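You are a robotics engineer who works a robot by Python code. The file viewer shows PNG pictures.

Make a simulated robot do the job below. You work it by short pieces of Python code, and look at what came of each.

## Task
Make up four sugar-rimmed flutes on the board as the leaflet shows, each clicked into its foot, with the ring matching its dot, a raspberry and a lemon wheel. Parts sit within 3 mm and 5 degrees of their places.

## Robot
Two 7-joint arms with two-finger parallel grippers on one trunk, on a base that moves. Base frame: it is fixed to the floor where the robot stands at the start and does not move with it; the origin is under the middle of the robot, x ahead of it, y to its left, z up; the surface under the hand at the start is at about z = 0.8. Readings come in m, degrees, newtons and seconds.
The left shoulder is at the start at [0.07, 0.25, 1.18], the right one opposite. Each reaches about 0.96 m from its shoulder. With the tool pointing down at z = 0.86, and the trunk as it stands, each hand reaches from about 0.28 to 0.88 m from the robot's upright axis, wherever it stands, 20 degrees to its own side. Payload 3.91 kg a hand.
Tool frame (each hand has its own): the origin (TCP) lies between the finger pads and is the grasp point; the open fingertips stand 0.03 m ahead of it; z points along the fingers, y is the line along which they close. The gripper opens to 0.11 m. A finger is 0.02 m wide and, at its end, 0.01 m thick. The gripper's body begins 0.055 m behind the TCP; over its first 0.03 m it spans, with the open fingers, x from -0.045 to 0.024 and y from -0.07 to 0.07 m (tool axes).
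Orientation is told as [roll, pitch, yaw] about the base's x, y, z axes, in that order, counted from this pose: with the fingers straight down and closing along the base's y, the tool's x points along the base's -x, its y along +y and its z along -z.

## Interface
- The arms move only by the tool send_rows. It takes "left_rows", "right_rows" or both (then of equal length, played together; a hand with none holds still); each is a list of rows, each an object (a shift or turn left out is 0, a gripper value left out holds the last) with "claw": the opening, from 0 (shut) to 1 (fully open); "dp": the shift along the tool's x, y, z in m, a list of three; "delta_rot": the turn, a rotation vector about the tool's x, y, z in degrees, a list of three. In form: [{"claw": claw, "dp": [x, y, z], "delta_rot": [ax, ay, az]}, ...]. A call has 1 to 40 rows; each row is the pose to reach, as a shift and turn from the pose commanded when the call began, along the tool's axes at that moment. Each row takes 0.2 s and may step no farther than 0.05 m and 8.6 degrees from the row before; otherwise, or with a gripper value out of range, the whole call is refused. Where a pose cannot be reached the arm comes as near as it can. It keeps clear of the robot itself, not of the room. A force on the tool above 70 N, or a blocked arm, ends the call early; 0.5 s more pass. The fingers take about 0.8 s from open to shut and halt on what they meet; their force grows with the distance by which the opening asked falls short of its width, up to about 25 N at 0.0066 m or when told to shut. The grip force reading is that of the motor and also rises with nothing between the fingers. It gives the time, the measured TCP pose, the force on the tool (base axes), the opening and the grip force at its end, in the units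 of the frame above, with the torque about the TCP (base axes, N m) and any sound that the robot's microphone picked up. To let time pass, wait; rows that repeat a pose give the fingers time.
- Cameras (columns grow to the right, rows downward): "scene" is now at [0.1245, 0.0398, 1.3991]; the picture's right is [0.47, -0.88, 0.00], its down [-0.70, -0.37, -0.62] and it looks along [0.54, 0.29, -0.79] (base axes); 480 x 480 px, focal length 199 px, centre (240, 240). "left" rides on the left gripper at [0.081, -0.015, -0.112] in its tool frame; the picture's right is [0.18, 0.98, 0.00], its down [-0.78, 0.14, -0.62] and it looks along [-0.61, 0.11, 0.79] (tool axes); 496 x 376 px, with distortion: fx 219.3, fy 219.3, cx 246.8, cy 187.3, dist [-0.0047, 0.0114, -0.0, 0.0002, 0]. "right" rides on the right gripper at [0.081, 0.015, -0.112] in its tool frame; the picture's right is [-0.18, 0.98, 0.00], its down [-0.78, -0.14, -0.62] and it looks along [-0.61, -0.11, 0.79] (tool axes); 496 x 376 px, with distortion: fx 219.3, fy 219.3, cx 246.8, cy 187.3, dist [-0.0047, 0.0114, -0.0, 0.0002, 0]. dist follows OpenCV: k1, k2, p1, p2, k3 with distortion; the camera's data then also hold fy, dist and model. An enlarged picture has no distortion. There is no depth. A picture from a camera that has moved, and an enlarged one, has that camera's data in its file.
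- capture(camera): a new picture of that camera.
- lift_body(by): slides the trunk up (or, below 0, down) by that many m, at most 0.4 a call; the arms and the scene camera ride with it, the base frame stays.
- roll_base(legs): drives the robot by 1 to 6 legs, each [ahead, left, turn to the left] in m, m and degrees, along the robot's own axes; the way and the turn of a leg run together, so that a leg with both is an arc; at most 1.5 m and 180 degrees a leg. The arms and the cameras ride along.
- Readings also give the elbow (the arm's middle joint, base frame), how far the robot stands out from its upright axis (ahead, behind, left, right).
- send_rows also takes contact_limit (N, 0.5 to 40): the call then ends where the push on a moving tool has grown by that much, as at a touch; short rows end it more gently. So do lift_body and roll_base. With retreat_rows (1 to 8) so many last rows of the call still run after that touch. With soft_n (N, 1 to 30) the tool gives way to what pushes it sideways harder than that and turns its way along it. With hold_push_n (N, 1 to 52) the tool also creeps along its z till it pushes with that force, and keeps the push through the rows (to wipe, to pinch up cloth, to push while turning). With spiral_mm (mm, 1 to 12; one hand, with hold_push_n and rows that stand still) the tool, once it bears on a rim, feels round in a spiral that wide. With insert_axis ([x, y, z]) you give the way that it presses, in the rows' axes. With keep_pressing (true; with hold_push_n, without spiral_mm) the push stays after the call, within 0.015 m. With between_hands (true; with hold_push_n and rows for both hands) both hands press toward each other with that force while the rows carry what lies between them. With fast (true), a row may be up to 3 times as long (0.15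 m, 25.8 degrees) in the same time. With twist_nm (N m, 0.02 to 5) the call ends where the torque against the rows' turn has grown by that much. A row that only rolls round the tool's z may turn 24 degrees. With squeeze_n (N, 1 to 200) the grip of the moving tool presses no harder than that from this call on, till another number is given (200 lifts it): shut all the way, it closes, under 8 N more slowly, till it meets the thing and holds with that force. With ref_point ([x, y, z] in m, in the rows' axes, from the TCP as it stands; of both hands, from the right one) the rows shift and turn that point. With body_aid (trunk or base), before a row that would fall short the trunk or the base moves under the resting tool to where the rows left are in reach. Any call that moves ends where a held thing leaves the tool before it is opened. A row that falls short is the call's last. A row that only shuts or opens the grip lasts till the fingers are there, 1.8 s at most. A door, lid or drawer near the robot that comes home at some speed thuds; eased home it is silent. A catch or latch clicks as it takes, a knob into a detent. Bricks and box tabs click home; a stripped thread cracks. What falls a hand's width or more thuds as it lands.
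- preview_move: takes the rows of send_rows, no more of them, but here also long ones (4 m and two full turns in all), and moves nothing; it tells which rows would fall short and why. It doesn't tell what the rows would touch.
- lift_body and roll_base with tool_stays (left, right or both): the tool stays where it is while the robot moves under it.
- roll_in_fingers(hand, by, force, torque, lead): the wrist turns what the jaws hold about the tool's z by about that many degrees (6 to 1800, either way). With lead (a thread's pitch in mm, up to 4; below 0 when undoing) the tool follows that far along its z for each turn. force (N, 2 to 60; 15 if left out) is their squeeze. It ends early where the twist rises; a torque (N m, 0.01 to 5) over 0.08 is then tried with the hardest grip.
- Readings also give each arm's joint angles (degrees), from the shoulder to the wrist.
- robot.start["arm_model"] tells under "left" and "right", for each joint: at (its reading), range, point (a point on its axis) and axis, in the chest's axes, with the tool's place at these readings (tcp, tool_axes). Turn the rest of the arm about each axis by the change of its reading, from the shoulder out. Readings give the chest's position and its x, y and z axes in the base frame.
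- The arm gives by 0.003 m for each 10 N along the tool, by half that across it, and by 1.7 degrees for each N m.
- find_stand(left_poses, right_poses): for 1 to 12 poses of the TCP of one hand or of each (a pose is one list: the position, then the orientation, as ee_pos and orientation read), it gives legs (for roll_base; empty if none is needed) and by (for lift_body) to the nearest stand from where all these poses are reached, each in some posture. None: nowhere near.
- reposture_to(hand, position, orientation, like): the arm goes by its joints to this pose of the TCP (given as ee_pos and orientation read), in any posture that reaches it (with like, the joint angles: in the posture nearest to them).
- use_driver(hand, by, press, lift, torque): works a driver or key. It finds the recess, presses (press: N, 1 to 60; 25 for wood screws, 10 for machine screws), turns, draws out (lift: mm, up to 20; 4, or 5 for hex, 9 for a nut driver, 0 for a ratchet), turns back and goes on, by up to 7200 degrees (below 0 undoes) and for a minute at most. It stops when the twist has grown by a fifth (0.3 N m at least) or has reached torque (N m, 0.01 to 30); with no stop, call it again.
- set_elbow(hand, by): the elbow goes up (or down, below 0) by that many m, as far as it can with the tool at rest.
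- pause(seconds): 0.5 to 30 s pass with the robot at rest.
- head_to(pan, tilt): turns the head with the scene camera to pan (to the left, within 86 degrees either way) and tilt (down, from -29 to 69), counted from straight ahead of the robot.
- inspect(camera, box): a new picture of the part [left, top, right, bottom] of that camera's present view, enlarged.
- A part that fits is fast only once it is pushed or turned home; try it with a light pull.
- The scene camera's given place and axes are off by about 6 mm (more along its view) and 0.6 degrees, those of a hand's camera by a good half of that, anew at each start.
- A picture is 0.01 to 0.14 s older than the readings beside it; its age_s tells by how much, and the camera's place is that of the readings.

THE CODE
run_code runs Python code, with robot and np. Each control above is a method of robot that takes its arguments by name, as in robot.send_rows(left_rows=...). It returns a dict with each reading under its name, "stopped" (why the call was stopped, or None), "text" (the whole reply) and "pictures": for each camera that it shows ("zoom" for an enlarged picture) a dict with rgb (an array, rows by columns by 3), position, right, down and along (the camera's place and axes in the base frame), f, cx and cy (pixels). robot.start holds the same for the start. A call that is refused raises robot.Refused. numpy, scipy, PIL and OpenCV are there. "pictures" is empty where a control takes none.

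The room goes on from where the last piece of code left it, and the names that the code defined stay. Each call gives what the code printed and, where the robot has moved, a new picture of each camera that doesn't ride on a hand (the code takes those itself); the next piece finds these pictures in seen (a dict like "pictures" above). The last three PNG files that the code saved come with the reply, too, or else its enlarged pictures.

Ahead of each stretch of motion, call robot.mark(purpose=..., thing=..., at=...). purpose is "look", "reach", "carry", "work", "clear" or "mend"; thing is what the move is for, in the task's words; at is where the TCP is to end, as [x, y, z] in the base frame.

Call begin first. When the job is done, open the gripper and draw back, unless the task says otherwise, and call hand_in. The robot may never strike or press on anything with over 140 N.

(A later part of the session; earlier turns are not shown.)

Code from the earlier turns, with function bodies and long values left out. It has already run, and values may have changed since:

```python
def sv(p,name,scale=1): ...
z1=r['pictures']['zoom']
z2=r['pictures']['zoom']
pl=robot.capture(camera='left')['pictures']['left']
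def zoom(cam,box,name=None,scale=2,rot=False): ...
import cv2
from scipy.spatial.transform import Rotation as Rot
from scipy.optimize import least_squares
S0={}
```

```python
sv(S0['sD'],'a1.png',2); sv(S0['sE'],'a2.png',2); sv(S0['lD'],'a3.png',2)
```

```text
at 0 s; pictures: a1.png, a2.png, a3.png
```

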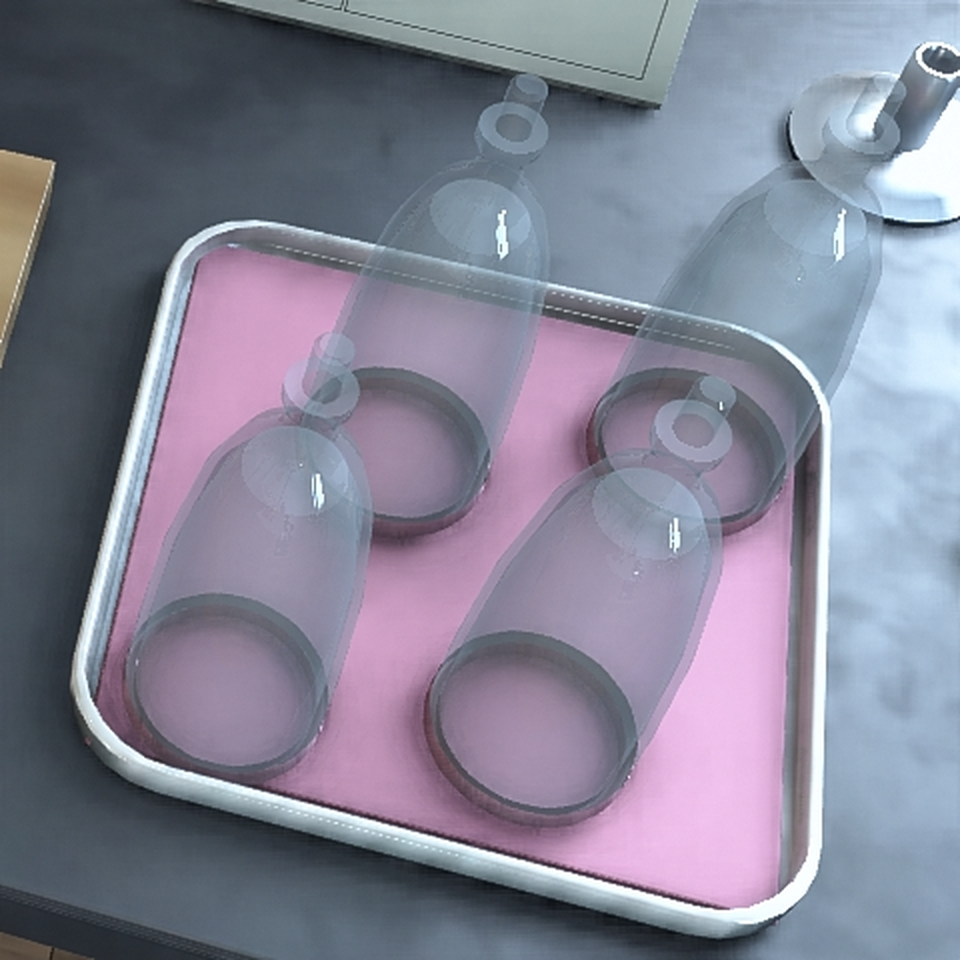

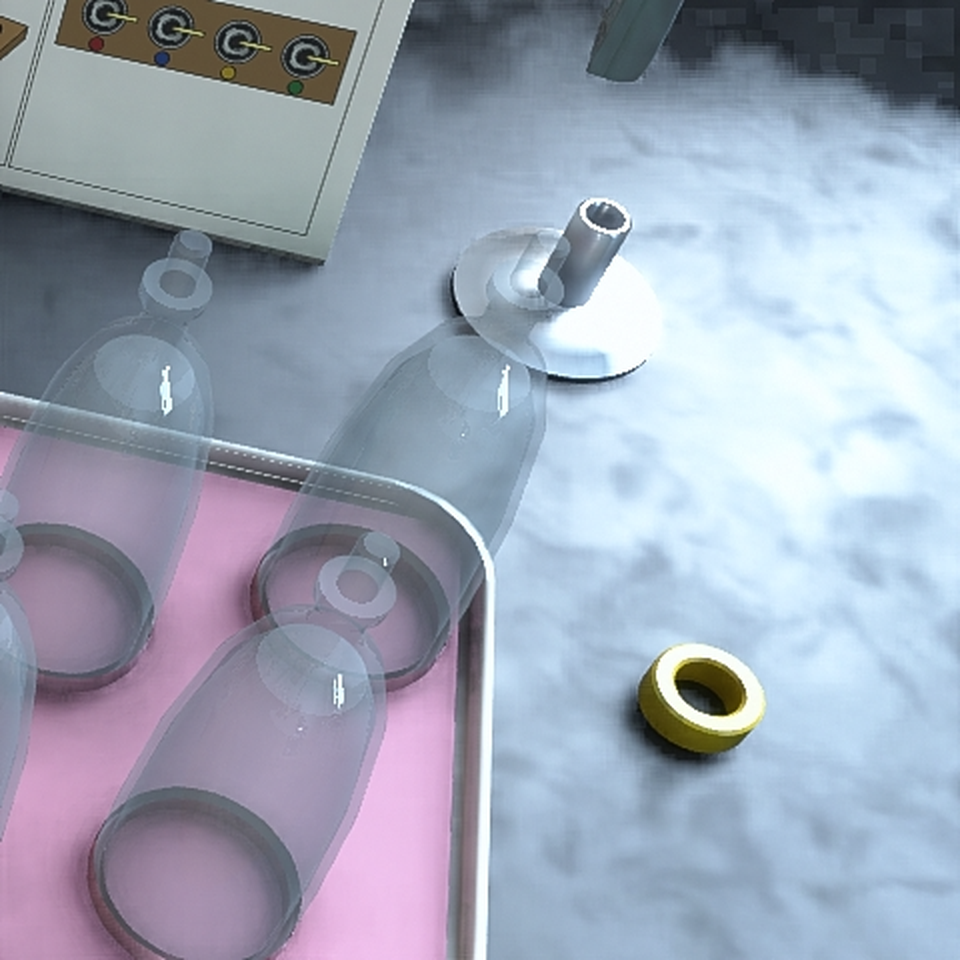

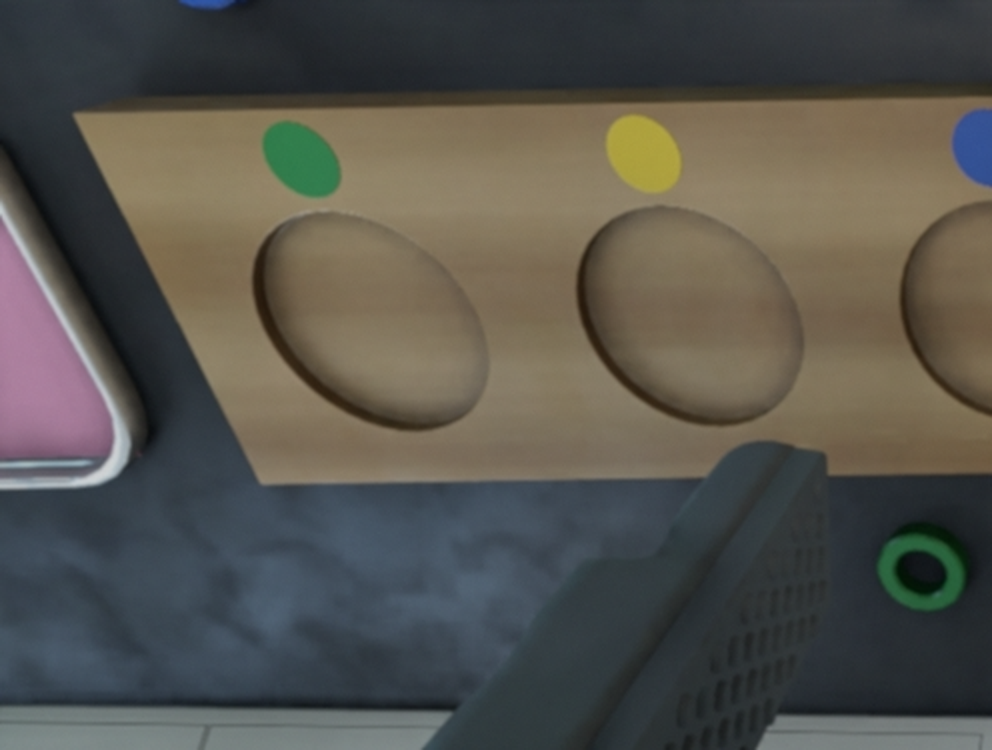

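```python
def camR(p):
    R=np.array([p['right'],p['down'],p['along']],float).T
    u,_,vt=np.linalg.svd(R); return u@vt
CAL={'s':np.zeros(6),'l':np.zeros(6),'r':np.zeros(6)}   # offsets in camera frame: t(3), rotvec(3)
def campose(p,c,cal=None):
    cal=CAL if cal is None else cal
    R=camR(p); d=cal[c]
    return np.array(p['position'])+R@d[:3], R@Rot.from_rotvec(d[3:]).as_matrix()
def proj(p,c,X,cal=None):
    t,R=campose(p,c,cal); Y=(np.atleast_2d(X)-t)@R
    return np.stack([p['f']*Y[:,0]/Y[:,2]+p['cx'],p['f']*Y[:,1]/Y[:,2]+p['cy']],1)
def ray(p,c,uv,cal=None):
    t,R=campose(p,c,cal); d=R@np.array([(uv[0]-p['cx'])/p['f'],(uv[1]-p['cy'])/p['f'],1]); return t,d/np.linalg.norm(d)
def atz(p,c,uv,z):
    t,d=ray(p,c,uv); return t+d*(z-t[2])/d[2]
V=dict(S0)
OBS=[]
def ob(view,**pts):
    for k,uv in pts.items(): OBS.append((view,k,np.array(uv)/2.))
ob('sA',dR=(538,357.5),dB=(820.5,427.5),bNL=(355,347),bFL=(532,114),rR=(110,535),f1=(247,186),kNL=(454,666),kFL=(538,539))
ob('sB',dY=(278,501),dG=(590,578),bFR=(859,378),bNR=(775,663),rG=(291.5,176),rB=(592.5,759),kFR=(466,743),kNR=(412,887),lBL=(306,50))
ob('sC',f2=(194,277),be1=(386,462),be2=(475,523),be3=(503,407),be4=(608,422),bFL=(112,654),rG=(711,715.5))
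ob('sE',f4=(605,217),rY=(708.5,687),lBR=(325,261))
ob('sD',pB=(716,391),pC=(530,89),cB=(692,430),cC=(512,128),cD=(865,129))
ob('lA',rB=(181,311),dG=(300.5,528.5),dY=(643,523),bNR=(72,483),kNR=(196,37),kFR=(287,279))
ob('lB',dB=(123.5,518),dR=(469,512),bNL=(682,457),kNL=(347,23),kFL=(356,266),rR=(870,85),f1=(874,614))
ob('lC',bFL=(709,124),rG=(119,231),be1=(576,428),be2=(456,383),be3=(503,514),be4=(401,521),f2=(823,566),lBL=(204,377))
ob('lD',bFR=(260,484),rG=(922,572))
ob('rA',rY=(204,604),cD=(369,692),pC=(657,487),cC=(658,453),pB=(221,128),cB=(256,119))
ob('rB',rY=(222,231),cD=(456,358),f4=(605,693),lBR=(839,528))
ob('rC',bFR=(128,466),rG=(921,323),lBL=(926,532))
def tri(rays):
    A=np.zeros((3,3));b=np.zeros(3)
    for t,d in rays:
        M=np.eye(3)-np.outer(d,d);A+=M;b+=M@t
    return np.linalg.solve(A,b)
GROUPS=[['dR','dB','dY','dG','bNL','bFL','bFR','bNR'],['rR','rG','rB','rY'],['f1','f2','f4'],['kNL','kFL','kFR','kNR'],['cB','cC','cD']]
KNOWN={}
def BA(verbose=True):
    global CAL,PT
    names=sorted({k for _,k,_ in OBS}); names=[n for n in names if len({tuple(np.round(V[v]['position'],3)) for v,k,_ in OBS if k==n})>1 or n in KNOWN]
    X0=np.array([KNOWN[n][0] if n in KNOWN else tri([ray(V[v],v[0],uv) for v,k,uv in OBS if k==n]) for n in names])
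    obs=[(v,names.index(k),uv) for v,k,uv in OBS if k in names]
    def res(x):
        cal={'s':x[0:6],'l':x[6:12],'r':x[12:18]};X=x[18:].reshape(-1,3);o=[]
        cp={v:campose(V[v],v[0],cal) for v in {v for v,_,_ in obs}}
        for v,i,uv in obs:
            t,R=cp[v];Y=(X[i]-t)@R;p=V[v]
            e=np.array([p['f']*Y[0]/Y[2]+p['cx'],p['f']*Y[1]/Y[2]+p['cy']])-uv
            o+=list(e/np.hypot(0.6,p['f']*0.0002/Y[2]))
        for g in GROUPS:
            zz=np.array([X[names.index(n),2] for n in g if n in names]); o+=list((zz-zz.mean())/0.0002)
        for n,(P,s) in KNOWN.items():
            if n in names:o+=list((X[names.index(n)]-P)/s)
        o+=list(x[0:3]/np.array([.003,.003,.005]))+list(x[3:6]/np.radians(.35))
        for j in (6,12): o+=list(x[j:j+3]/np.array([.0017,.0017,.003]))+list(x[j+3:j+6]/np.radians(.2))
        return np.array(o)
    s=least_squares(res,np.r_[CAL['s'],CAL['l'],CAL['r'],X0.ravel()],loss='soft_l1',f_scale=2,x_scale=1e-3)
    x=s.x;CAL={'s':x[0:6],'l':x[6:12],'r':x[12:18]};PT=dict(zip(names,x[18:].reshape(-1,3)))
    C=np.linalg.inv(s.jac.T@s.jac);sd=np.sqrt(np.diag(C))
    r=s.fun[:2*len(obs)].reshape(-1,2)
    print('rms',np.sqrt((r**2).mean()),[(obs[i][0],names[obs[i][1]],r[i].round(1)) for i in range(len(obs)) if np.abs(r[i]).max()>2.5])
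    for j,c in enumerate('slr'): print(c,(CAL[c][:3]*1000).round(1),np.degrees(CAL[c][3:]).round(2),'sd',(sd[6*j:6*j+3]*1000).round(1),np.degrees(sd[6*j+3:6*j+6]).round(2))
    if verbose:
        for i,n in enumerate(names): print(n,PT[n],(sd[18+3*i:21+3*i]*1000).round(1))
BA()
```

```text
rms 0.48592238559657014 []
s [-0.1 -0.7 -1.6] [ 0.08 -0.45  0.23] sd [1.8 1.9 2.6] [0.12 0.13 0.13]
l [-0.  -1.5  3.2] [ 0.21 -0.06  0.33] sd [1.6 1.5 2.3] [0.15 0.14 0.14]
r [ 0.2  1.2 -2.5] [-0.16 -0.1  -0.42] sd [1.5 1.5 2.4] [0.18 0.13 0.15]
bFL [0.527  0.5992 0.8216] [2.4 2.5 3.4]
bFR [0.6054 0.187  0.8217] [2.5 1.4 3.3]
bNL [0.4151 0.5776 0.8216] [2.2 2.3 3.3]
bNR [0.4942 0.1658 0.8215] [2.1 1.4 3.3]
be1 [0.6658 0.5854 0.812 ] [3.2 2.6 3.8]
be2 [0.6527 0.5346 0.8115] [3.  2.3 3.7]
be3 [0.7152 0.5651 0.8116] [3.4 2.5 3.8]
be4 [0.7267 0.5234 0.8114] [3.4 2.3 3.7]
cB [ 0.4902 -0.0045  0.9524] [2.  1.9 2.8]
cC [0.5584 0.0575 0.9525] [2.3 1.7 2.8]
cD [ 0.6002 -0.0198  0.9524] [2.5 2.  2.8]
dB [0.4581 0.4232 0.8216] [2.1 1.6 3.3]
dG [0.4957 0.2269 0.8216] [2.1 1.3 3.3]
dR [0.4394 0.5214 0.8216] [2.1 2.  3.3]
dY [0.477  0.3248 0.8216] [2.1 1.4 3.3]
f1 [0.4414 0.6392 0.8432] [2.3 2.7 3.5]
f2 [0.6941 0.6919 0.8432] [3.4 3.2 3.5]
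f4 [ 0.756  -0.0492  0.8432] [3.7 2.5 3.5]
kFL [0.3867 0.4801 0.8128] [2.  1.8 3.3]
kFR [0.4331 0.2343 0.8128] [2.  1.3 3.3]
kNL [0.338  0.4707 0.8129] [2.  1.8 3.3]
kNR [0.3845 0.2251 0.8128] [1.9 1.3 3.3]
lBL [0.6728 0.4367 0.803 ] [2.8 1.9 3.5]
lBR [0.7375 0.0226 0.8031] [3.8 2.1 4.2]
pB [ 0.4906 -0.0057  0.9677] [2.  1.9 2.7]
pC [0.5611 0.0567 0.9657] [2.3 1.7 2.9]
rB [0.4471 0.201  0.8088] [2.  1.4 3.4]
rG [0.6092 0.4035 0.8088] [2.5 1.7 3.4]
rR [0.3269 0.6023 0.8088] [2.2 2.4 3.4]
rY [ 0.619  -0.1174  0.8088] [2.8 2.7 3.4]
at 0 s; pictures: none, as the robot has not moved
```

```python
from scipy.ndimage import map_coordinates, gaussian_filter
def d2(view,a,b,z):
    A=atz(V[view],view[0],np.array(a)/2,z);B=atz(V[view],view[0],np.array(b)/2,z);return np.linalg.norm(A-B)
def fitc(P):
    P=np.array(P)[:,:2];A=np.c_[2*P,np.ones(len(P))];s=np.linalg.lstsq(A,(P**2).sum(1),rcond=None)[0]
    c=s[:2];r=np.sqrt(s[2]+c@c)
    o=least_squares(lambda x:np.linalg.norm(P-x[:2],axis=1)-x[2],np.r_[c,r],loss='soft_l1',f_scale=0.0002)
    return o.x[:2],o.x[2],np.std(o.fun)
def circ(view,pts,z):
    return fitc([atz(V[view],view[0],np.array(q)/2,z) for q in pts])
def ortho(p,c,ctr,z,half=0.04,n=480):
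    # top view, x up, y left
    g=(np.arange(n)+.5)/n*2*half-half
    X=np.stack([ctr[0]-g[:,None]+0*g[None],ctr[1]-g[None]+0*g[:,None],np.full((n,n),z)],-1).reshape(-1,3)
    uv=proj(p,c,X).reshape(n,n,2).astype('float32')-0.5
    return cv2.remap(np.asarray(p['rgb']).astype('uint8'),uv[...,0],uv[...,1],cv2.INTER_CUBIC)
def edgecirc(p,c,ctr,z,r,w=0.0015,ang=None,sign=0,it=2):
    im=gaussian_filter(np.asarray(p['rgb']).astype(float),(0.6,0.6,0))
    ctr=np.array(ctr[:2],float)
    A=np.radians(np.arange(0,360,4)) if ang is None else np.radians(ang)
    for _ in range(it):
        P=[];s=np.linspace(-w,w,41)
        for a in A:
            u=np.array([np.cos(a),np.sin(a)]);X=np.c_[ctr+np.outer(r+s,u),np.full(len(s),z)]
            uv=proj(p,c,X)-.5
            if uv.min()<1 or uv[:,0].max()>im.shape[1]-2 or uv[:,1].max()>im.shape[0]-2: continue
            v=np.stack([map_coordinates(im[...,k],[uv[:,1],uv[:,0]],order=1) for k in range(3)],1)
            g=np.gradient(v,axis=0); g=np.linalg.norm(g,axis=1) if sign==0 else sign*g.sum(1)
            g=gaussian_filter(g,1.5);i=g.argmax()
            if 1<i<39:P.append(X[i])
        ctr,r,sd=fitc(P)
    return ctr,r,sd,len(P)
zb=0.8216
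print('recess R',circ('sA',[(507,278),(560,200),(640,180),(715,240),(660,311),(580,329)],zb))
print('recess Y',circ('sB',[(225,395),(345,306),(440,382),(325,469)],zb))
print('recess G',circ('sB',[(524,455),(635,373),(745,458),(635,545)],zb))
print('recess B',circ('sC',[(360,868),(480,781),(570,852),(455,937)],zb))
print('foot1 disc',circ('sA',[(192,287),(255,343),(391,255),(325,202)],0.801))
print('foot2 disc',circ('sC',[(137,372),(205,415),(302,357),(240,315)],0.801))
print('foot3 disc',circ('sC',[(240,238),(310,277),(396,228),(335,188)],0.801))
print('f3',atz(V['sC'],'s',(148,73.5),0.8432))
print('stem1',circ('lB',[(847,616),(876,586),(902,612),(872,643)],0.8432),circ('lB',[(854,615),(875,594),(895,613),(873,635)],0.8432))
print('stem4',circ('rB',[(576,692),(604,670),(634,694),(606,716)],0.8432),circ('rB',[(585,692),(604,677),(625,693),(606,709)],0.8432))
print('ring',circ('sB',[(539,759),(592,714),(646,759),(592,805)],0.8088),circ('sB',[(560,758),(592,731),(625,758),(592,786)],0.8088))
print('fluteA',circ('sD',[(128,668),(220,594),(329,700),(235,768)],0.808))
print('fluteB',circ('sD',[(430,708),(520,631),(637,745),(545,815)],0.808))
print('fluteC',circ('sD',[(385,367),(490,460),(405,527),(345,375)],0.808))
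print('fluteD',circ('sD',[(593,430),(670,368),(787,463),(720,526)],0.808))
print('collar',circ('sD',[(652,425),(690,399),(733,434),(696,462)],0.9524),'peg',circ('rB',[(413,403),(436,385),(459,406),(437,425)],0.967))
for k,uv in dict(A=(321,388)).items(): print(k,atz(V['sD'],'s',np.array(uv)/2,0.9524))
for k,uv in dict(A=(336,348),B=(716,391),C=(530,89)).items(): print(k,atz(V['sD'],'s',np.array(uv)/2,0.967))
print(atz(V['rB'],'r',(218,202.5),0.967))
```

```text
recess R (array([0.4871, 0.5308]), np.float64(0.03420012962009509), np.float64(0.00031684900199889965))
recess Y (array([0.5246, 0.3342]), np.float64(0.03412653004073597), np.float64(9.333317659431661e-05))
recess G (array([0.5433, 0.236 ]), np.float64(0.03423778903012198), np.float64(7.29483994844986e-05))
recess B (array([0.506 , 0.4325]), np.float64(0.034121430408713516), np.float64(4.5712020722752695e-05))
foot1 disc (array([0.4419, 0.6406]), np.float64(0.03319049328982396), np.float64(2.3424090116558894e-05))
foot2 disc (array([0.6953, 0.6937]), np.float64(0.03315624128197874), np.float64(7.351505414297155e-05))
foot3 disc (array([0.7884, 0.7151]), np.float64(0.03321414257779193), np.float64(0.00019958421282305106))
f3 [0.7862 0.7134 0.8432]
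stem1 (array([0.4416, 0.6394]), np.float64(0.007873859912681363), np.float64(8.257011559185525e-05)) (array([0.4415, 0.6393]), np.float64(0.005784887855916267), np.float64(4.346857968808348e-05))
stem4 (array([ 0.7561, -0.049 ]), np.float64(0.008371868860226209), np.float64(6.12095272173018e-05)) (array([ 0.7561, -0.049 ]), np.float64(0.005799909269559155), np.float64(6.183563914379854e-05))
ring (array([0.4471, 0.2009]), np.float64(0.015362433275554241), np.float64(8.15585359621254e-05)) (array([0.4473, 0.2009]), np.float64(0.00931299882025947), np.float64(7.211119865407296e-05))
fluteA (array([0.4654, 0.073 ]), np.float64(0.027321699283712295), np.float64(0.0003446542702745136))
fluteB (array([ 0.4923, -0.0051]), np.float64(0.02777964692758699), np.float64(8.797871764676445e-05))
fluteC (array([0.5612, 0.0575]), np.float64(0.028145601569606323), np.float64(0.0003753177067093276))
fluteD (array([ 0.6022, -0.0199]), np.float64(0.027998359435311218), np.float64(0.0001241046912240278))
collar (array([ 0.4901, -0.0049]), np.float64(0.00877545549376642), np.float64(0.00011295300325925043)) peg (array([ 0.6014, -0.0207]), np.float64(0.003664398556720301), np.float64(3.1082313463787125e-05))
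A [0.4622 0.0729 0.9524]
A [0.4632 0.0726 0.967 ]
B [ 0.4909 -0.0054  0.967 ]
C [0.5597 0.0569 0.967 ]
[ 0.6014 -0.0207  0.967 ]
at 0 s; pictures: none, as the robot has not moved
```

```python
def axis_dist(view,uv,ax):
    t,d=ray(V[view],view[0],np.array(uv)/2)
    h=d[:2];s=((ax-t[:2])@h)/(h@h);P=t+s*d;return np.linalg.norm(P[:2]-ax),P[2]
axB=np.array([0.4910,-0.0052])
for uv in [(440,668),(480,600),(530,520),(580,470),(640,755),(690,670),(720,570),(722,510)]: print(uv,np.round(axis_dist('sD',uv,axB),4))
C0=np.array([0.51525,0.3834]);TH=np.arctan2(0.5433-0.4871,0.5308-0.236);print('board yaw',np.degrees(TH))
U=np.array([np.cos(TH),np.sin(TH),0]);W=np.array([-np.sin(TH),np.cos(TH),0])
def T(u,v,z): return np.r_[C0,z]+u*U+v*W
def uvz(P): d=np.array(P)-np.r_[C0,0];return np.array([d@U,d@W,d[2]])
def atu(view,uv,u):
    t,d=ray(V[view],view[0],np.array(uv)/2);s=(u-uvz(t)[0])/(d@U);return uvz(t+s*d)
for k in PT: print(k,uvz(PT[k]))
for pts,view in [([(507,582),(520,562),(560,560),(620,592),(655,630),(650,652)],'sA'),([(236,740),(250,720),(300,717),(365,748),(392,790)],'sB')]:
    Q=[atu(view,q,-0.1365)[1:] for q in pts];print(fitc(Q))
print(atu('sA',(579,602),-0.1365),atu('sB',(314,760),-0.1365))
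print('leaflet top',[ (q,) for q in []])
print(robot.find_stand(left_poses=[[0.786,0.713,0.85,0,0,20],[0.36,0.45,0.88,0,0,100]],right_poses=[[0.756,-0.049,0.85,0,0,0]]))
```

```text
(440, 668) [0.0278 0.814 ]
(480, 600) [0.0259 0.8525]
(530, 520) [0.0232 0.8939]
(580, 470) [0.0179 0.9204]
(640, 755) [0.027  0.8239]
(690, 670) [0.0261 0.8693]
(720, 570) [0.02   0.9107]
(722, 510) [0.0137 0.9307]
board yaw 10.793228564465322
bFL [0.052  0.2098 0.8216]
bFR [ 0.0518 -0.2098  0.8217]
bNL [-0.062   0.2095  0.8216]
bNR [-0.0615 -0.2098  0.8215]
be1 [0.1857 0.1703 0.812 ]
be2 [0.1633 0.1227 0.8115]
be3 [0.2304 0.141  0.8116]
be4 [0.2339 0.0979 0.8114]
cB [-0.0973 -0.3763  0.9524]
cC [-0.0186 -0.3283  0.9525]
cD [ 0.0079 -0.412   0.9524]
dB [-0.0486  0.0498  0.8216]
dG [-0.0485 -0.1501  0.8216]
dR [-0.0487  0.1498  0.8216]
dY [-0.0485 -0.0504  0.8216]
f1 [-0.0247  0.2651  0.8432]
f2 [0.2335 0.2695 0.8432]
f4 [ 0.1555 -0.47    0.8432]
kFL [-0.1081  0.119   0.8128]
kFR [-0.1087 -0.131   0.8128]
kNL [-0.1578  0.1189  0.8129]
kNR [-0.1581 -0.131   0.8128]
lBL [0.1647 0.0229 0.803 ]
lBR [ 0.1508 -0.3961  0.8031]
pB [-0.0971 -0.3776  0.9677]
pC [-0.0162 -0.3295  0.9657]
rB [-0.1011 -0.1664  0.8088]
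rG [0.096  0.0021 0.8088]
rR [-0.144   0.2503  0.8088]
rY [ 0.0081 -0.5114  0.8088]
(array([0.0836, 0.8283]), np.float64(0.023575115221399913), np.float64(0.0005589765026766379))
(array([-0.0957,  0.8276]), np.float64(0.023156647320590144), np.float64(0.0002313159962014551))
[-0.1365  0.0833  0.8319] [-0.1365 -0.0959  0.8298]
leaflet top []
{'stopped': None, 'text': 'legs: [[0.375, 0.0, 0.0]]\nby: 0.1', 'legs': [[0.375, 0.0, 0.0]], 'by': 0.1, 'pictures': {}}
at 0 s; pictures: scene
```

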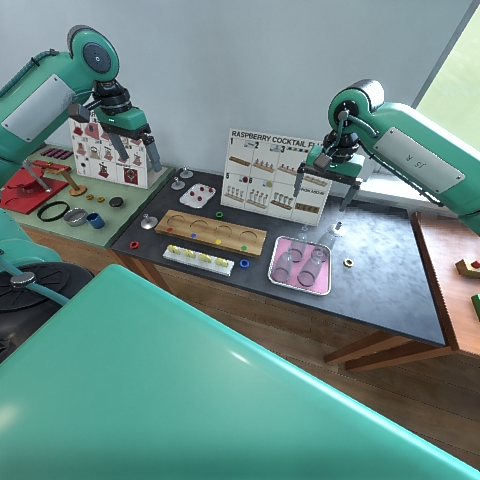

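```python
R0=np.diag([-1.,1,-1])
def Rrpy(o): return Rot.from_euler('xyz',o,degrees=True).as_matrix()@R0
def rpy(R): return Rot.from_matrix(R@R0).as_euler('xyz',degrees=True)
def Rdown(yaw,tilt=0):  # tilt>0: fingers lean toward heading yaw (camera under the hand)
    return Rot.from_euler('z',yaw,degrees=True).as_matrix()@Rot.from_euler('y',-tilt,degrees=True).as_matrix()@R0
def Rside(head,camup=True,pitch=0):
    z=np.array([np.cos(np.radians(head))*np.cos(np.radians(pitch)),np.sin(np.radians(head))*np.cos(np.radians(pitch)),-np.sin(np.radians(pitch))])
    y=np.array([np.sin(np.radians(head)),-np.cos(np.radians(head)),0])*(1 if camup else -1)
    return np.array([np.cross(y,z),y,z]).T
ST=dict(robot.start)
AM=robot.start['arm_model']
def FK(h,q,chest=None):
    m=AM[h];R=np.eye(3);t=np.zeros(3);P=[];A=[]
    for i in range(7):
        p=np.array(m['point'][i]);a=np.array(m['axis'][i]);a=a/np.linalg.norm(a)
        P.append(R@p+t);A.append(R@a)
        Ri=Rot.from_rotvec(a*np.radians(q[i]-m['at'][i])).as_matrix()
        t=t+R@(p-Ri@p);R=R@Ri
    cp,cR=chest if chest is not None else (np.array(ST['chest position']),np.array(ST['chest axes']).T)
    return cp+cR@(R@np.array(m['tcp'])+t), cR@R@np.array(m['tool_axes']).T, cp+np.array(P)@cR.T, np.array(A)@cR.T
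for h in('left','right'):
    p,R,P,A=FK(h,ST[h+'_joint angles']);print(p,rpy(R),P[3],ST[h+'_elbow'])
print(Rside(0),Rdown(0,30))
def IK(h,p,R,q0,chest=None,w=0.003):
    rg=np.array(AM[h]['range']);q0=np.clip(q0,rg[:,0]+.01,rg[:,1]-.01)
    def f(q):
        a,B,_,_=FK(h,q,chest);return np.r_[(a-p),0.2*Rot.from_matrix(B@R.T).as_rotvec(),w*np.radians(q-q0)]
    s=least_squares(f,q0,bounds=(rg[:,0],rg[:,1]),x_scale=10);return s.x,np.linalg.norm(s.fun[:6])
def pose(h): return np.array(ST[h+'_ee_pos'],float),Rrpy(ST[h+'_orientation'])
def torows(h,poses,base=None):
    p0,Rr=pose(h) if base is None else base;rows=[]
    for p,R,c in poses:
        r={'dp':[float(x) for x in Rr.T@(p-p0)],'delta_rot':[float(x) for x in np.degrees(Rot.from_matrix(Rr.T@R).as_rotvec())]}
        if c is not None:r['claw']=float(np.clip(c/0.11,0,1))
        rows.append(r)
    return rows
for tilt in (30,45):
    r=robot.preview_move(left_rows=torows('left',[(np.array([0.6,0.62,1.0]),Rdown(30,20),None),(np.array([0.775,0.707,0.84]),Rdown(33,tilt),None)]));print(r)
r=robot.preview_move(right_rows=torows('right',[(np.array([0.70,-0.05,1.05]),Rdown(30,15),None),(np.array([0.756,-0.049,0.85]),Rdown(35,15),None)]));print(r)
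t,d=ray(z1,'s',(59.5,33));Ul=(PT['lBL']-PT['lBR']);Ul/=np.linalg.norm(Ul);s=((PT['lBL']-t)@Ul)/(d@Ul);print('leaflet TL',uvz(t+s*d))
```

```text
[0.4266 0.5012 1.1408] [ 0.0168 -0.105  -0.0621] [0.1257 0.6472 1.1707] [0.1266, 0.6482, 1.1716]
[0.5728 0.0448 1.0811] [ 0.0838 -0.1684 -0.0423] [ 0.4682 -0.2953  1.166 ] [0.4683, -0.3004, 1.1632]
[[ 0.  0.  1.]
 [ 0. -1.  0.]
 [ 1.  0. -0.]] [[-0.866  0.     0.5  ]
 [ 0.     1.     0.   ]
 [-0.5    0.    -0.866]]
{'stopped': None, 'text': 'every row is in reach', 'every row is in reach': '', 'pictures': {}}
{'stopped': None, 'text': 'every row is in reach', 'every row is in reach': '', 'pictures': {}}
{'stopped': None, 'text': 'every row is in reach', 'every row is in reach': '', 'pictures': {}}
leaflet TL [0.3157 0.0179 1.0623]
at 0 s; pictures: scene
```

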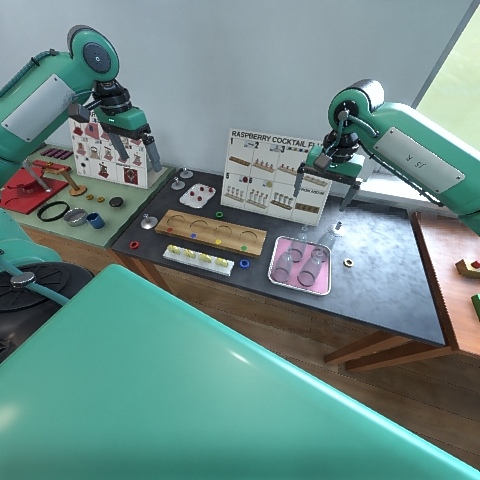

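```python
plp={k:pl[k] for k in pl}
print('other leaflet corner',uvz(atz(plp,'l',(356.5,173.5),0.805)),'table edge',uvz(atz(plp,'l',(372,10),0.8)),uvz(atz(plp,'l',(336,150),0.8)))
print('front edge',uvz(atz(z2,'s',(0,300),0.8)),uvz(atz(z2,'s',(479,435),0.8)),'back',uvz(atz(V['sC'],'s',(123,79),0.8)))
print('tray',[uvz(atz(V['sD'],'s',np.array(q)/2,0.812)) for q in [(75,690),(160,330),(400,835),(829,500),(500,275)]])
for tilt in (10,15,20,25,30,35):
    print(tilt,robot.preview_move(left_rows=torows('left',[(np.array([0.6,0.62,1.0]),Rdown(30,20),None),(np.array([0.787,0.714,0.83])-0.018*Rdown(30,tilt)[:,2],Rdown(30,tilt),None)]))['text'][:200])
def swivels(h,p,R,chest=None,n=24):
    out=[]
    rng=np.random.default_rng(0);rg=np.array(AM[h]['range'])
    for i in range(n):
        q0=rg[:,0]+rng.random(7)*(rg[:,1]-rg[:,0]);q,e=IK(h,p,R,q0,chest,w=0.0003)
        if e<0.002: out.append((q,FK(h,q,chest)[2][3]))
    return sorted(out,key=lambda o:(np.sign(o[0][5]),o[1][2]))
for nm,p,R in [('pickA',np.array([0.463,0.073,0.868]),Rside(25)),('placeR',np.array([0.487,0.531,0.945]),Rside(62,False)),('placeG',np.array([0.543,0.236,0.945]),Rside(62,False))]:
    print(nm)
    for q,e in swivels('right',p-0.015*R[:,2],R,n=16): print(q.round(0),e.round(2))
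```

```text
other leaflet corner [0.1625 0.3974 0.805 ] table edge [-0.1479  0.3336  0.8   ] [0.1003 0.3348 0.8   ]
front edge [-0.1762  0.2932  0.8   ] [-0.175  -0.3045  0.8   ] back [0.3738 0.3326 0.8   ]
tray [array([-0.125 , -0.2557,  0.812 ]), array([ 0.003 , -0.2543,  0.812 ]), array([-0.1417, -0.3465,  0.812 ]), array([-0.001 , -0.4511,  0.812 ]), array([ 0.0548, -0.3513,  0.812 ])]
10 left hand would fall short: row 2 (row 2: the arm is stretched; short by 0.058 m and 3.0 degrees; no clear posture reaches the last pose from here; it does with the base 0.2 m ahead and 0.0 to the lef
15 left hand would fall short: row 2 (row 2: the arm is stretched; short by 0.044 m and 1.0 degrees; no clear posture reaches the last pose from here; it does with the base 0.071 m ahead and 0.071 to the
20 left hand would fall short: row 2 (row 2: joint 4 at its end (1 is at the shoulder); short by 0.028 m and 0.0 degrees; no clear posture reaches the last pose from here; it does with the base 0.1 m ahe
25 left hand would fall short: row 2 (row 2: joint 4 at its end (1 is at the shoulder); short by 0.012 m and 0.0 degrees; the last pose is in reach with the trunk moved by -0.05 m; with body_aid the robo
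30 every row is in reach
35 every row is in reach
pickA
[  -5.    9.  -50.  116.  -58.  -31. -124.] [ 0.05 -0.29  0.78]
[-21. -11. -32. 116. -12. -12. 172.] [-0.06 -0.16  0.81]
[  88.   -9. -147.  116.  -15. -109.  -39.] [ 0.46 -0.17  1.15]
[-21. -10. -33. 116. 164.  12.  -4.] [-0.05 -0.17  0.81]
[ -25.  -16.  -28.  116. -164.   12.  -41.] [-0.07 -0.13  0.83]
[ -25.  -18.  -27.  116. -158.   13.  -48.] [-0.08 -0.12  0.83]
[ -28.  -23.  -24.  116. -140.   16.  -70.] [-0.09 -0.09  0.85]
placeR
placeG
[  8. -20. -29.  98.  46. -42. -53.] [ 0.14 -0.1   0.81]
[ 41.   9. -70.  98.  -4. -17.  45.] [ 0.34 -0.29  0.88]
[  31.    4.  -59.   98. -158.   19. -172.] [ 0.29 -0.26  0.84]
[  31.    4.  -59.   98. -158.   19. -172.] [ 0.29 -0.26  0.84]
[  33.    6.  -62.   98. -164.   18. -164.] [ 0.3  -0.27  0.85]
[ 105.  -15. -146.   98.  143.   65.  -18.] [ 0.45 -0.14  1.26]
at 0 s; pictures: scene
```

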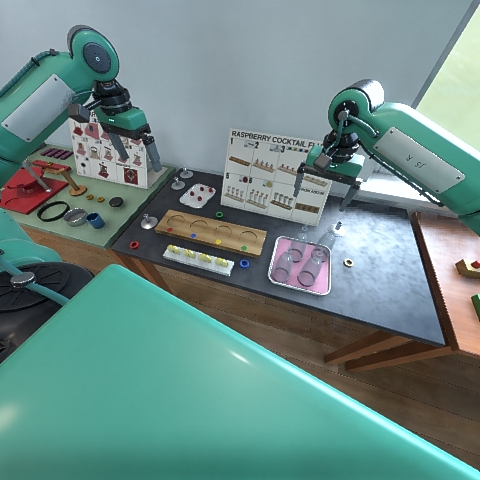

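```python
V['sH1']=zoom('scene',[295,110,375,190],'a1.png')
V['sH2']=zoom('scene',[62,75,162,175],'a2.png')
V['sH3']=zoom('scene',[290,150,370,230],'a3.png')
for v,h,c in(('sH1','right',(0.081,0.015,-0.112)),('sH2','left',(0.081,-0.015,-0.112)),('sH3','right',(0.081,0.015,-0.112))):
    p,R=pose(h);print(v,2*proj(V[v],'s',p+R@np.array(c)),2*proj(V[v],'s',[p+R@np.array([sx*0.01,sy*0.055,0.03]) for sy in(-1,1) for sx in (-1,1)]))
```

```text
sH1 [[349.8452 677.1413]] [[ 567.1383 1151.9133]
 [ 548.8259 1209.3856]
 [  68.2444 1000.4609]
 [  40.9227 1051.3294]]
sH2 [[232.4898 406.8388]] [[944.7224 886.1586]
 [893.3088 923.3647]
 [655.5869 788.4777]
 [601.4905 821.5028]]
sH3 [[409.8452 197.1413]] [[627.1383 671.9133]
 [608.8259 729.3856]
 [128.2444 520.4609]
 [100.9227 571.3294]]
at 0 s; pictures: a1.png, a2.png, a3.png
```

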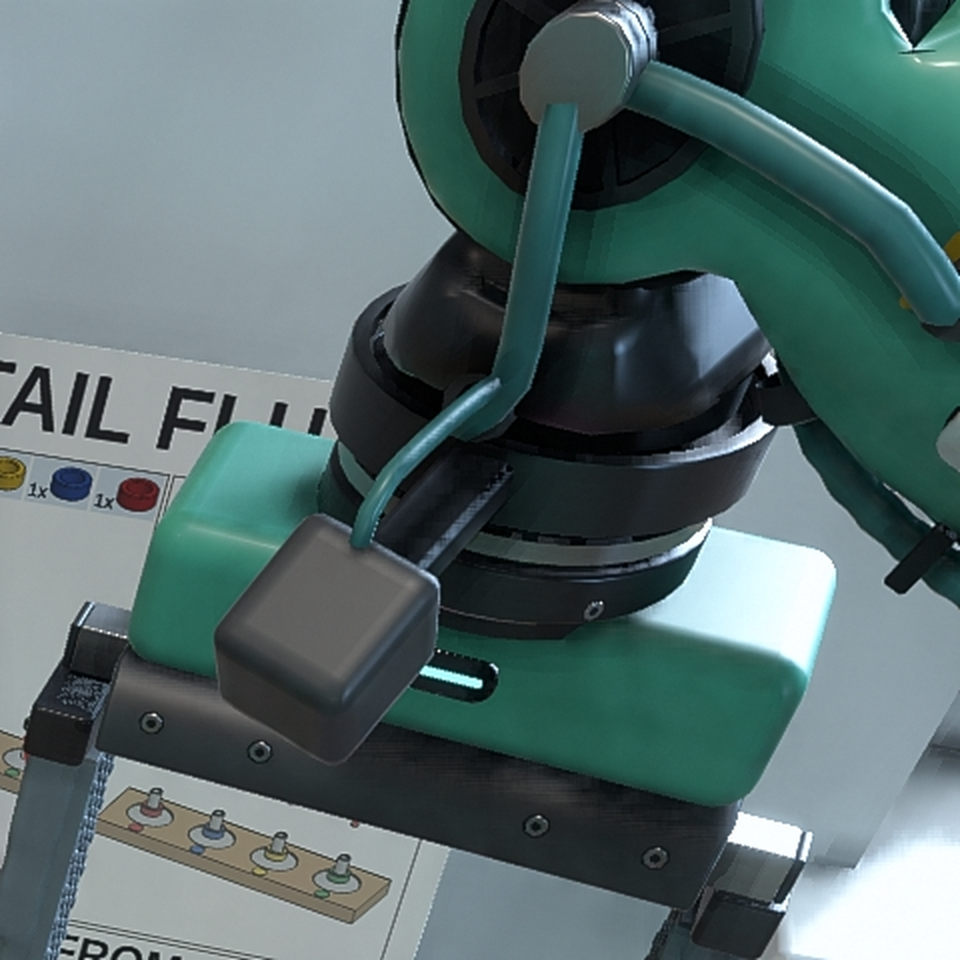

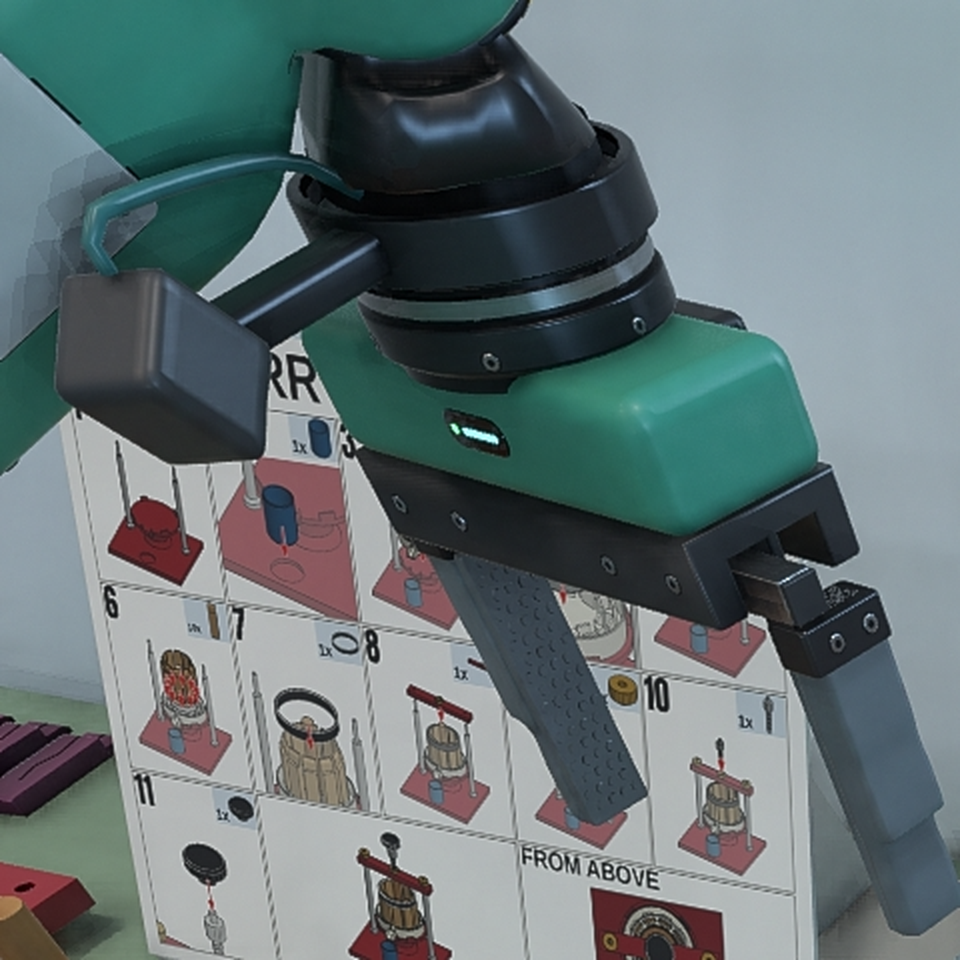

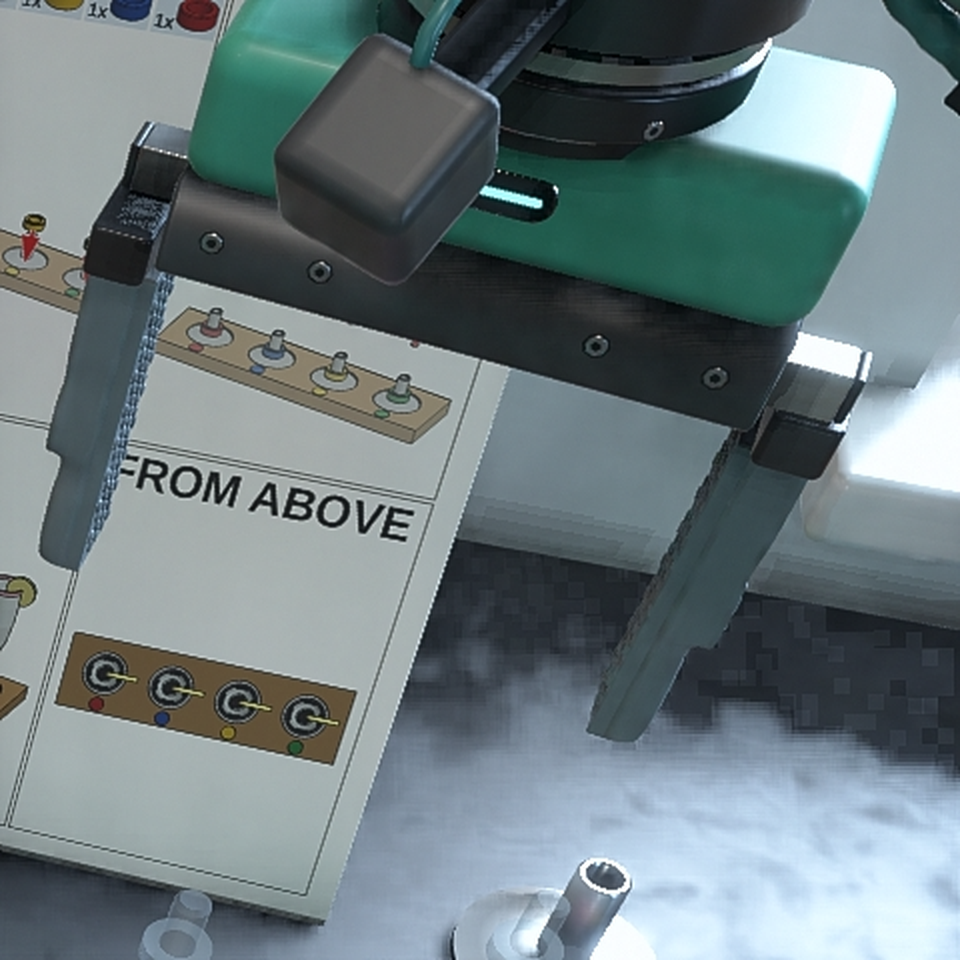

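```python
from scipy.spatial.transform import Slerp
# ---------- obstacles
def sd_box(Q,lo,hi):
    d=np.maximum(np.array(lo)-Q,Q-np.array(hi));return np.linalg.norm(np.maximum(d,0),axis=1)+np.minimum(d.max(1),0)
def sd_rev(P,c,zs,rs):
    r=np.linalg.norm(P[:,:2]-np.array(c)[:2],axis=1);zz=np.linspace(zs[0],zs[-1],40);rr=np.interp(zz,zs,rs)
    return np.hypot(np.maximum(r[:,None]-rr,0),P[:,2:3]-zz).min(1)
FZ=np.array([0,0.02,0.066,0.09,0.108,0.118,0.128,0.14,0.15,0.164]);FR=np.array([0.029,0.0275,0.026,0.0235,0.020,0.018,0.014,0.008,0.009,0.005])
SLOT={'R':T(0,.15,0.8216),'B':T(0,.05,0.8216),'Y':T(0,-.05,0.8216),'G':T(0,-.15,0.8216)}
WORLD={'fA':('inv',(0.4632,0.0727)),'fB':('inv',(0.491,-0.0052)),'fC':('inv',(0.5597,0.0572)),'fD':('inv',(0.6014,-0.0203)),
 'f1':('foot',(0.4414,0.6392,0.799)),'f2':('foot',(0.694,0.692,0.799)),'f3':('foot',(0.7862,0.7134,0.799)),'f4':('foot',(0.756,-0.0492,0.799))}
for i in range(4): WORLD['w%d'%i]=('box',((-0.137,0.084-0.06*i-0.024,0.8),(-0.129,0.084-0.06*i+0.024,0.852)))
WORLD.update(table=('box',((-0.175,-0.9,0.77),(0.374,1.2,0.799))),board=('box',((-0.062,-0.21,0.79),(0.052,0.21,0.8216))),rack=('box',((-0.158,-0.131,0.79),(-0.108,0.119,0.813))),
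  tray=('box',((-0.143,-0.452,0.79),(0.056,-0.254,0.813))),wall=('box',((0.385,-2,0),(0.6,2,3))),leaf=('leaf',(-0.397,0.024)),leaf2=('leaf',(0.395,0.9)))
def sdf(P,skip=()):
    Q=np.c_[(P-np.r_[C0,0])@U,(P-np.r_[C0,0])@W,P[:,2]];o={}
    for k,(t,a) in WORLD.items():
        if k in skip:continue
        if t=='inv':d=sd_rev(P,a,0.803+FZ,FR)
        elif t=='up':d=sd_rev(P,a,(1.0095-FZ)[::-1],FR[::-1])
        elif t=='foot':d=sd_rev(P,a,a[2]+np.array([0,.003,.007,.0075,.044]),[.033,.033,.016,.008,.008])
        elif t=='box':d=sd_box(Q,*a)
        elif t=='leaf':
            u=Q[:,0]-(0.164+0.0335*(np.clip(Q[:,1],-.4,.02)-0.023));z=Q[:,2]-0.803
            d=sd_box(np.c_[u*.5+z*.866,Q[:,1],-u*.866+z*.5],(0,a[0],-0.15),(0.302,a[1],0))
        o[k]=d
    return o
def grid(xs,ys,zs): return np.array([[x,y,z] for x in xs for y in ys for z in zs])
def handpts(h,w):
    s=1 if h=='right' else -1;L=np.linspace;o={}
    o['tip']=np.vstack([grid([-.01,0,.01],[sg*w/2,sg*(w/2+.01)],L(0.004,.03,4)) for sg in(-1,1)])
    o['fing']=np.vstack([grid([-.01,0,.01],[sg*w/2,sg*(w/2+.016)],L(-.055,0.003,6)) for sg in(-1,1)])
    o['body']=grid(L(-.045,.024,5),L(-.07,.07,9),L(-.11,-.055,4))
    a=L(0,2*np.pi,13)[:-1];o['wrist']=np.array([[r*np.cos(t),r*np.sin(t),z] for t in a for z,r in((-.125,.045),(-.15,.045),(-.19,.055),(-.22,.05))])
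    Rc=np.array([[-.18*s,.98,0],[-.78,-.14*s,-.62],[-.61,-.11*s,.79]])
    o['cam']=np.array([.081,.015*s,-.112])+grid(L(-.016,.016,3),L(-.016,.016,3),L(-.031,0,3))@Rc
    return o
def clear(h,poses,w0=None,skip=(),n=5,extra=None):
    best={};w=ST[h+'_opening'] if w0 is None else w0
    for i,(p,R,c) in enumerate(poses):
        w=c if c is not None else w
        hp=handpts(h,w)
        if extra is not None: hp['held']=extra
        for part,pts in hp.items():
            for k,d in sdf(p+pts@R.T,skip).items():
                if d.min()<best.get((part,k),(9,))[0]:best[(part,k)]=(d.min(),i)
    return [(k,round(float(v[0])*1000),v[1]) for k,v in sorted(best.items(),key=lambda kv:kv[1][0])[:n]]
# ---------- paths
def mkpath(start,wps,vmax=0.042,wmax=7.5,blend=0.5,ramp=2.5,endslow=None):
    K=[(np.array(start[0]),start[1],start[2])]
    for p,R,c in wps:K.append((np.array(p,float),K[-1][1] if R is None else R,K[-1][2] if c is None else c))
    n=len(K)-1
    def lerp(a,b,t):
        return (a[0]+(b[0]-a[0])*t, a[1]@Rot.from_rotvec(Rot.from_matrix(a[1].T@b[1]).as_rotvec()*t).as_matrix(), None if a[2] is None or b[2] is None else a[2]+(b[2]-a[2])*t)
    def cost(a,b): return max(np.linalg.norm(a[0]-b[0])/vmax,np.degrees(Rot.from_matrix(a[1].T@b[1]).magnitude())/wmax)
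    cs=[max(cost(K[i],K[i+1]),1e-6) for i in range(n)];D=[K[0]]
    for i in range(1,n):
        r=min(cs[i-1]*(blend if i>1 else min(2*blend,0.7)),cs[i]*(blend if i<n-1 else min(2*blend,0.7)),3.0)
        a=lerp(K[i],K[i-1],r/cs[i-1]);b=lerp(K[i],K[i+1],r/cs[i]);l=D[-1]
        D+=[lerp(l,a,t) for t in np.linspace(0,1,20)[1:]]
        D+=[lerp(lerp(a,K[i],t),lerp(K[i],b,t),t) for t in np.linspace(0,1,20)[1:]]
    l=D[-1];D+=[lerp(l,K[-1],t) for t in np.linspace(0,1,20)[1:]]
    S=np.r_[0,np.cumsum([cost(D[i],D[i+1])+1e-9 for i in range(len(D)-1)])];Lc=S[-1]
    re=ramp if endslow is None else endslow
    ss=np.linspace(0,Lc,2000);v=np.minimum(1,np.minimum(np.sqrt(2*(ss+.02)/ramp),np.sqrt(2*(Lc-ss+.02)/re)))
    tt=np.r_[0,np.cumsum(np.diff(ss)/(0.5*(v[1:]+v[:-1])))];N=max(1,int(np.ceil(tt[-1])));out=[]
    for s in np.interp(np.linspace(0,tt[-1],N+1)[1:],tt,ss):
        i=min(np.searchsorted(S,s)-1,len(D)-2);out.append(lerp(D[i],D[i+1],min(1,(s-S[i])/(S[i+1]-S[i]))))
    return out
CLAW={'left':0.11,'right':0.11}
def plan(h,wps,**k):
    p,R=pose(h);return mkpath((p,R,CLAW[h]),wps,**k)
def upd(r):
    for k,v in r.items():
        if k not in('pictures','text'):ST[k]=v
def rep(h,r=None):
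    print(h,'t',ST['time_s'],'pos',ST[h+'_ee_pos'],'ori',ST[h+'_orientation'],'F',ST[h+'_wrist_force'],'open',ST[h+'_opening'],'grip',ST[h+'_grip_force'],'q',ST[h+'_joint angles'],'elb',ST[h+'_elbow'],'chest z',ST['chest position'][2])
    if r is not None:
        if r['stopped']:print('STOPPED',r['stopped'])
        known=set(robot.start.keys())
        for k,v in r.items():
            if k not in known:print('  ',k,':',v)
def run(h,poses,**kw):
    rows=torows(h,poses);r=robot.send_rows(**{h+'_rows':rows},**kw);upd(r)
    cs=[c for _,_,c in poses if c is not None]
    if cs:CLAW[h]=cs[-1]
    rep(h,r);return r
def prev(h,poses): return robot.preview_move(**{h+'_rows':torows(h,poses[:40])})['text']
def sim(h,poses,q=None,chest=None):
    q=np.array(ST[h+'_joint angles']) if q is None else q;Q=[];E=0
    for p,R,_ in poses:
        q,e=IK(h,p,R,q,chest,w=0.004);Q.append(q);E=max(E,e)
    return np.array(Q),E
F4=np.array([0.756,-0.0492,0.799])
for yaw,tilt in((10,0),(20,0),(20,8),(0,0)):
    R=Rdown(yaw,tilt);g=F4+[0,0,0.030]-0.018*R[:,2]
    P=plan('right',[(g+[0,0,0.16],R,0.05),(g,R,0.04)]);Q,E=sim('right',P)
    print(yaw,tilt,len(P),Q[-1].round(),round(E,4),clear('right',P),prev('right',P))
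```

```text
10 0 11 [  75.    5.  -81.   44. -106.   84. -151.] 0.0 [(('body', 'leaf'), 6, 10), (('tip', 'f4'), 12, 10), (('fing', 'f4'), 12, 10), (('tip', 'table'), 18, 10), (('cam', 'fD'), 38, 10)] every row is in reach
20 0 11 [  75.    5.  -82.   44. -105.   84. -161.] 0.0 [(('tip', 'f4'), 12, 10), (('fing', 'f4'), 12, 10), (('body', 'leaf'), 16, 10), (('tip', 'table'), 18, 10), (('fing', 'leaf'), 38, 10)] every row is in reach
20 8 11 [  74.   11.  -82.   56. -109.   78. -155.] 0.0 [(('tip', 'f4'), 11, 10), (('fing', 'f4'), 12, 10), (('tip', 'table'), 17, 10), (('body', 'leaf'), 28, 10), (('cam', 'fD'), 36, 10)] every row is in reach
0 0 11 [  75.    5.  -81.   44. -106.   84. -141.] 0.0 [(('tip', 'f4'), 12, 10), (('fing', 'f4'), 12, 10), (('body', 'leaf'), 13, 10), (('tip', 'table'), 18, 10), (('cam', 'fD'), 38, 10)] every row is in reach
at 0 s; pictures: scene
```

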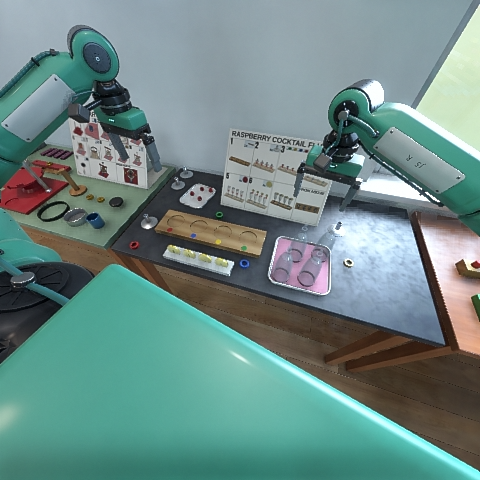

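```python
Rg=Rdown(15,8);g=F4+[0,0,0.030]-0.018*Rg[:,2]
P=plan('right',[(g+[-0.01,0,0.17],Rg,0.05),(g+[0,0,0.055],Rg,0.04)]);print(clear('right',P))
robot.mark(purpose='reach',thing='foot',at=[float(x) for x in g])
r=run('right',P);print(g+[0,0,0.055],rpy(Rg))
def box_at(p,c,X,half):
    uv=proj(p,c,X)[0];asp=p['rgb'].shape[1]/p['rgb'].shape[0];Wd,H=p['rgb'].shape[1],p['rgb'].shape[0]
    hx=half*asp;x=np.clip(uv[0],hx,Wd-hx);y=np.clip(uv[1],half,H-half);return [x-hx,y-half,x+hx,y+half]
CN={'s':'scene','l':'left','r':'right'}
def cap(c,name=None):
    p=robot.capture(camera=CN[c])['pictures'][CN[c]]
    if name: sv(p,name,2)
    return p
def look(c,X,half,key=None,name=None,full=None):
    p=cap(c) if full is None else full
    z=zoom(CN[c],box_at(p,c,X,half),name)
    if c!='s': z['tool']=pose(CN[c])
    if key:V[key]=z
    return z
pr=cap('r','a1.png')
z=look('r',F4+[0,0,0.044],60,'r1','a2.png',pr);print(2*proj(z,'r',PT['f4']))
z=look('s',F4+[0,0,0.05],40,'s1','a3.png');print(2*proj(z,'s',PT['f4']))
```

```text
[(('tip', 'f4'), 31, 9), (('tip', 'leaf'), 48, 9), (('body', 'leaf'), 50, 9), (('cam', 'fD'), 50, 9), (('fing', 'leaf'), 54, 9)]
right t 3.3 pos [0.7515, -0.0504, 0.9009] ori [0.2, -8.3, 15.0] F [0.2, 0.0, 0.7] open 0.0401 grip 0.0 q [79.8, 13.1, -85.2, 61.1, -104.4, 80.2, -146.7] elb [0.4589, -0.3218, 1.1102] chest z 1.1796
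   right joints allow a turn about the tool's z of : [330.0, -20.0]
[ 0.7536 -0.0498  0.9018] [-0. -8. 15.]
[[495.6782 375.4616]]
[[473.445  493.1889]]
at 3 s; pictures: scene, a1.png, a2.png, a3.png
```

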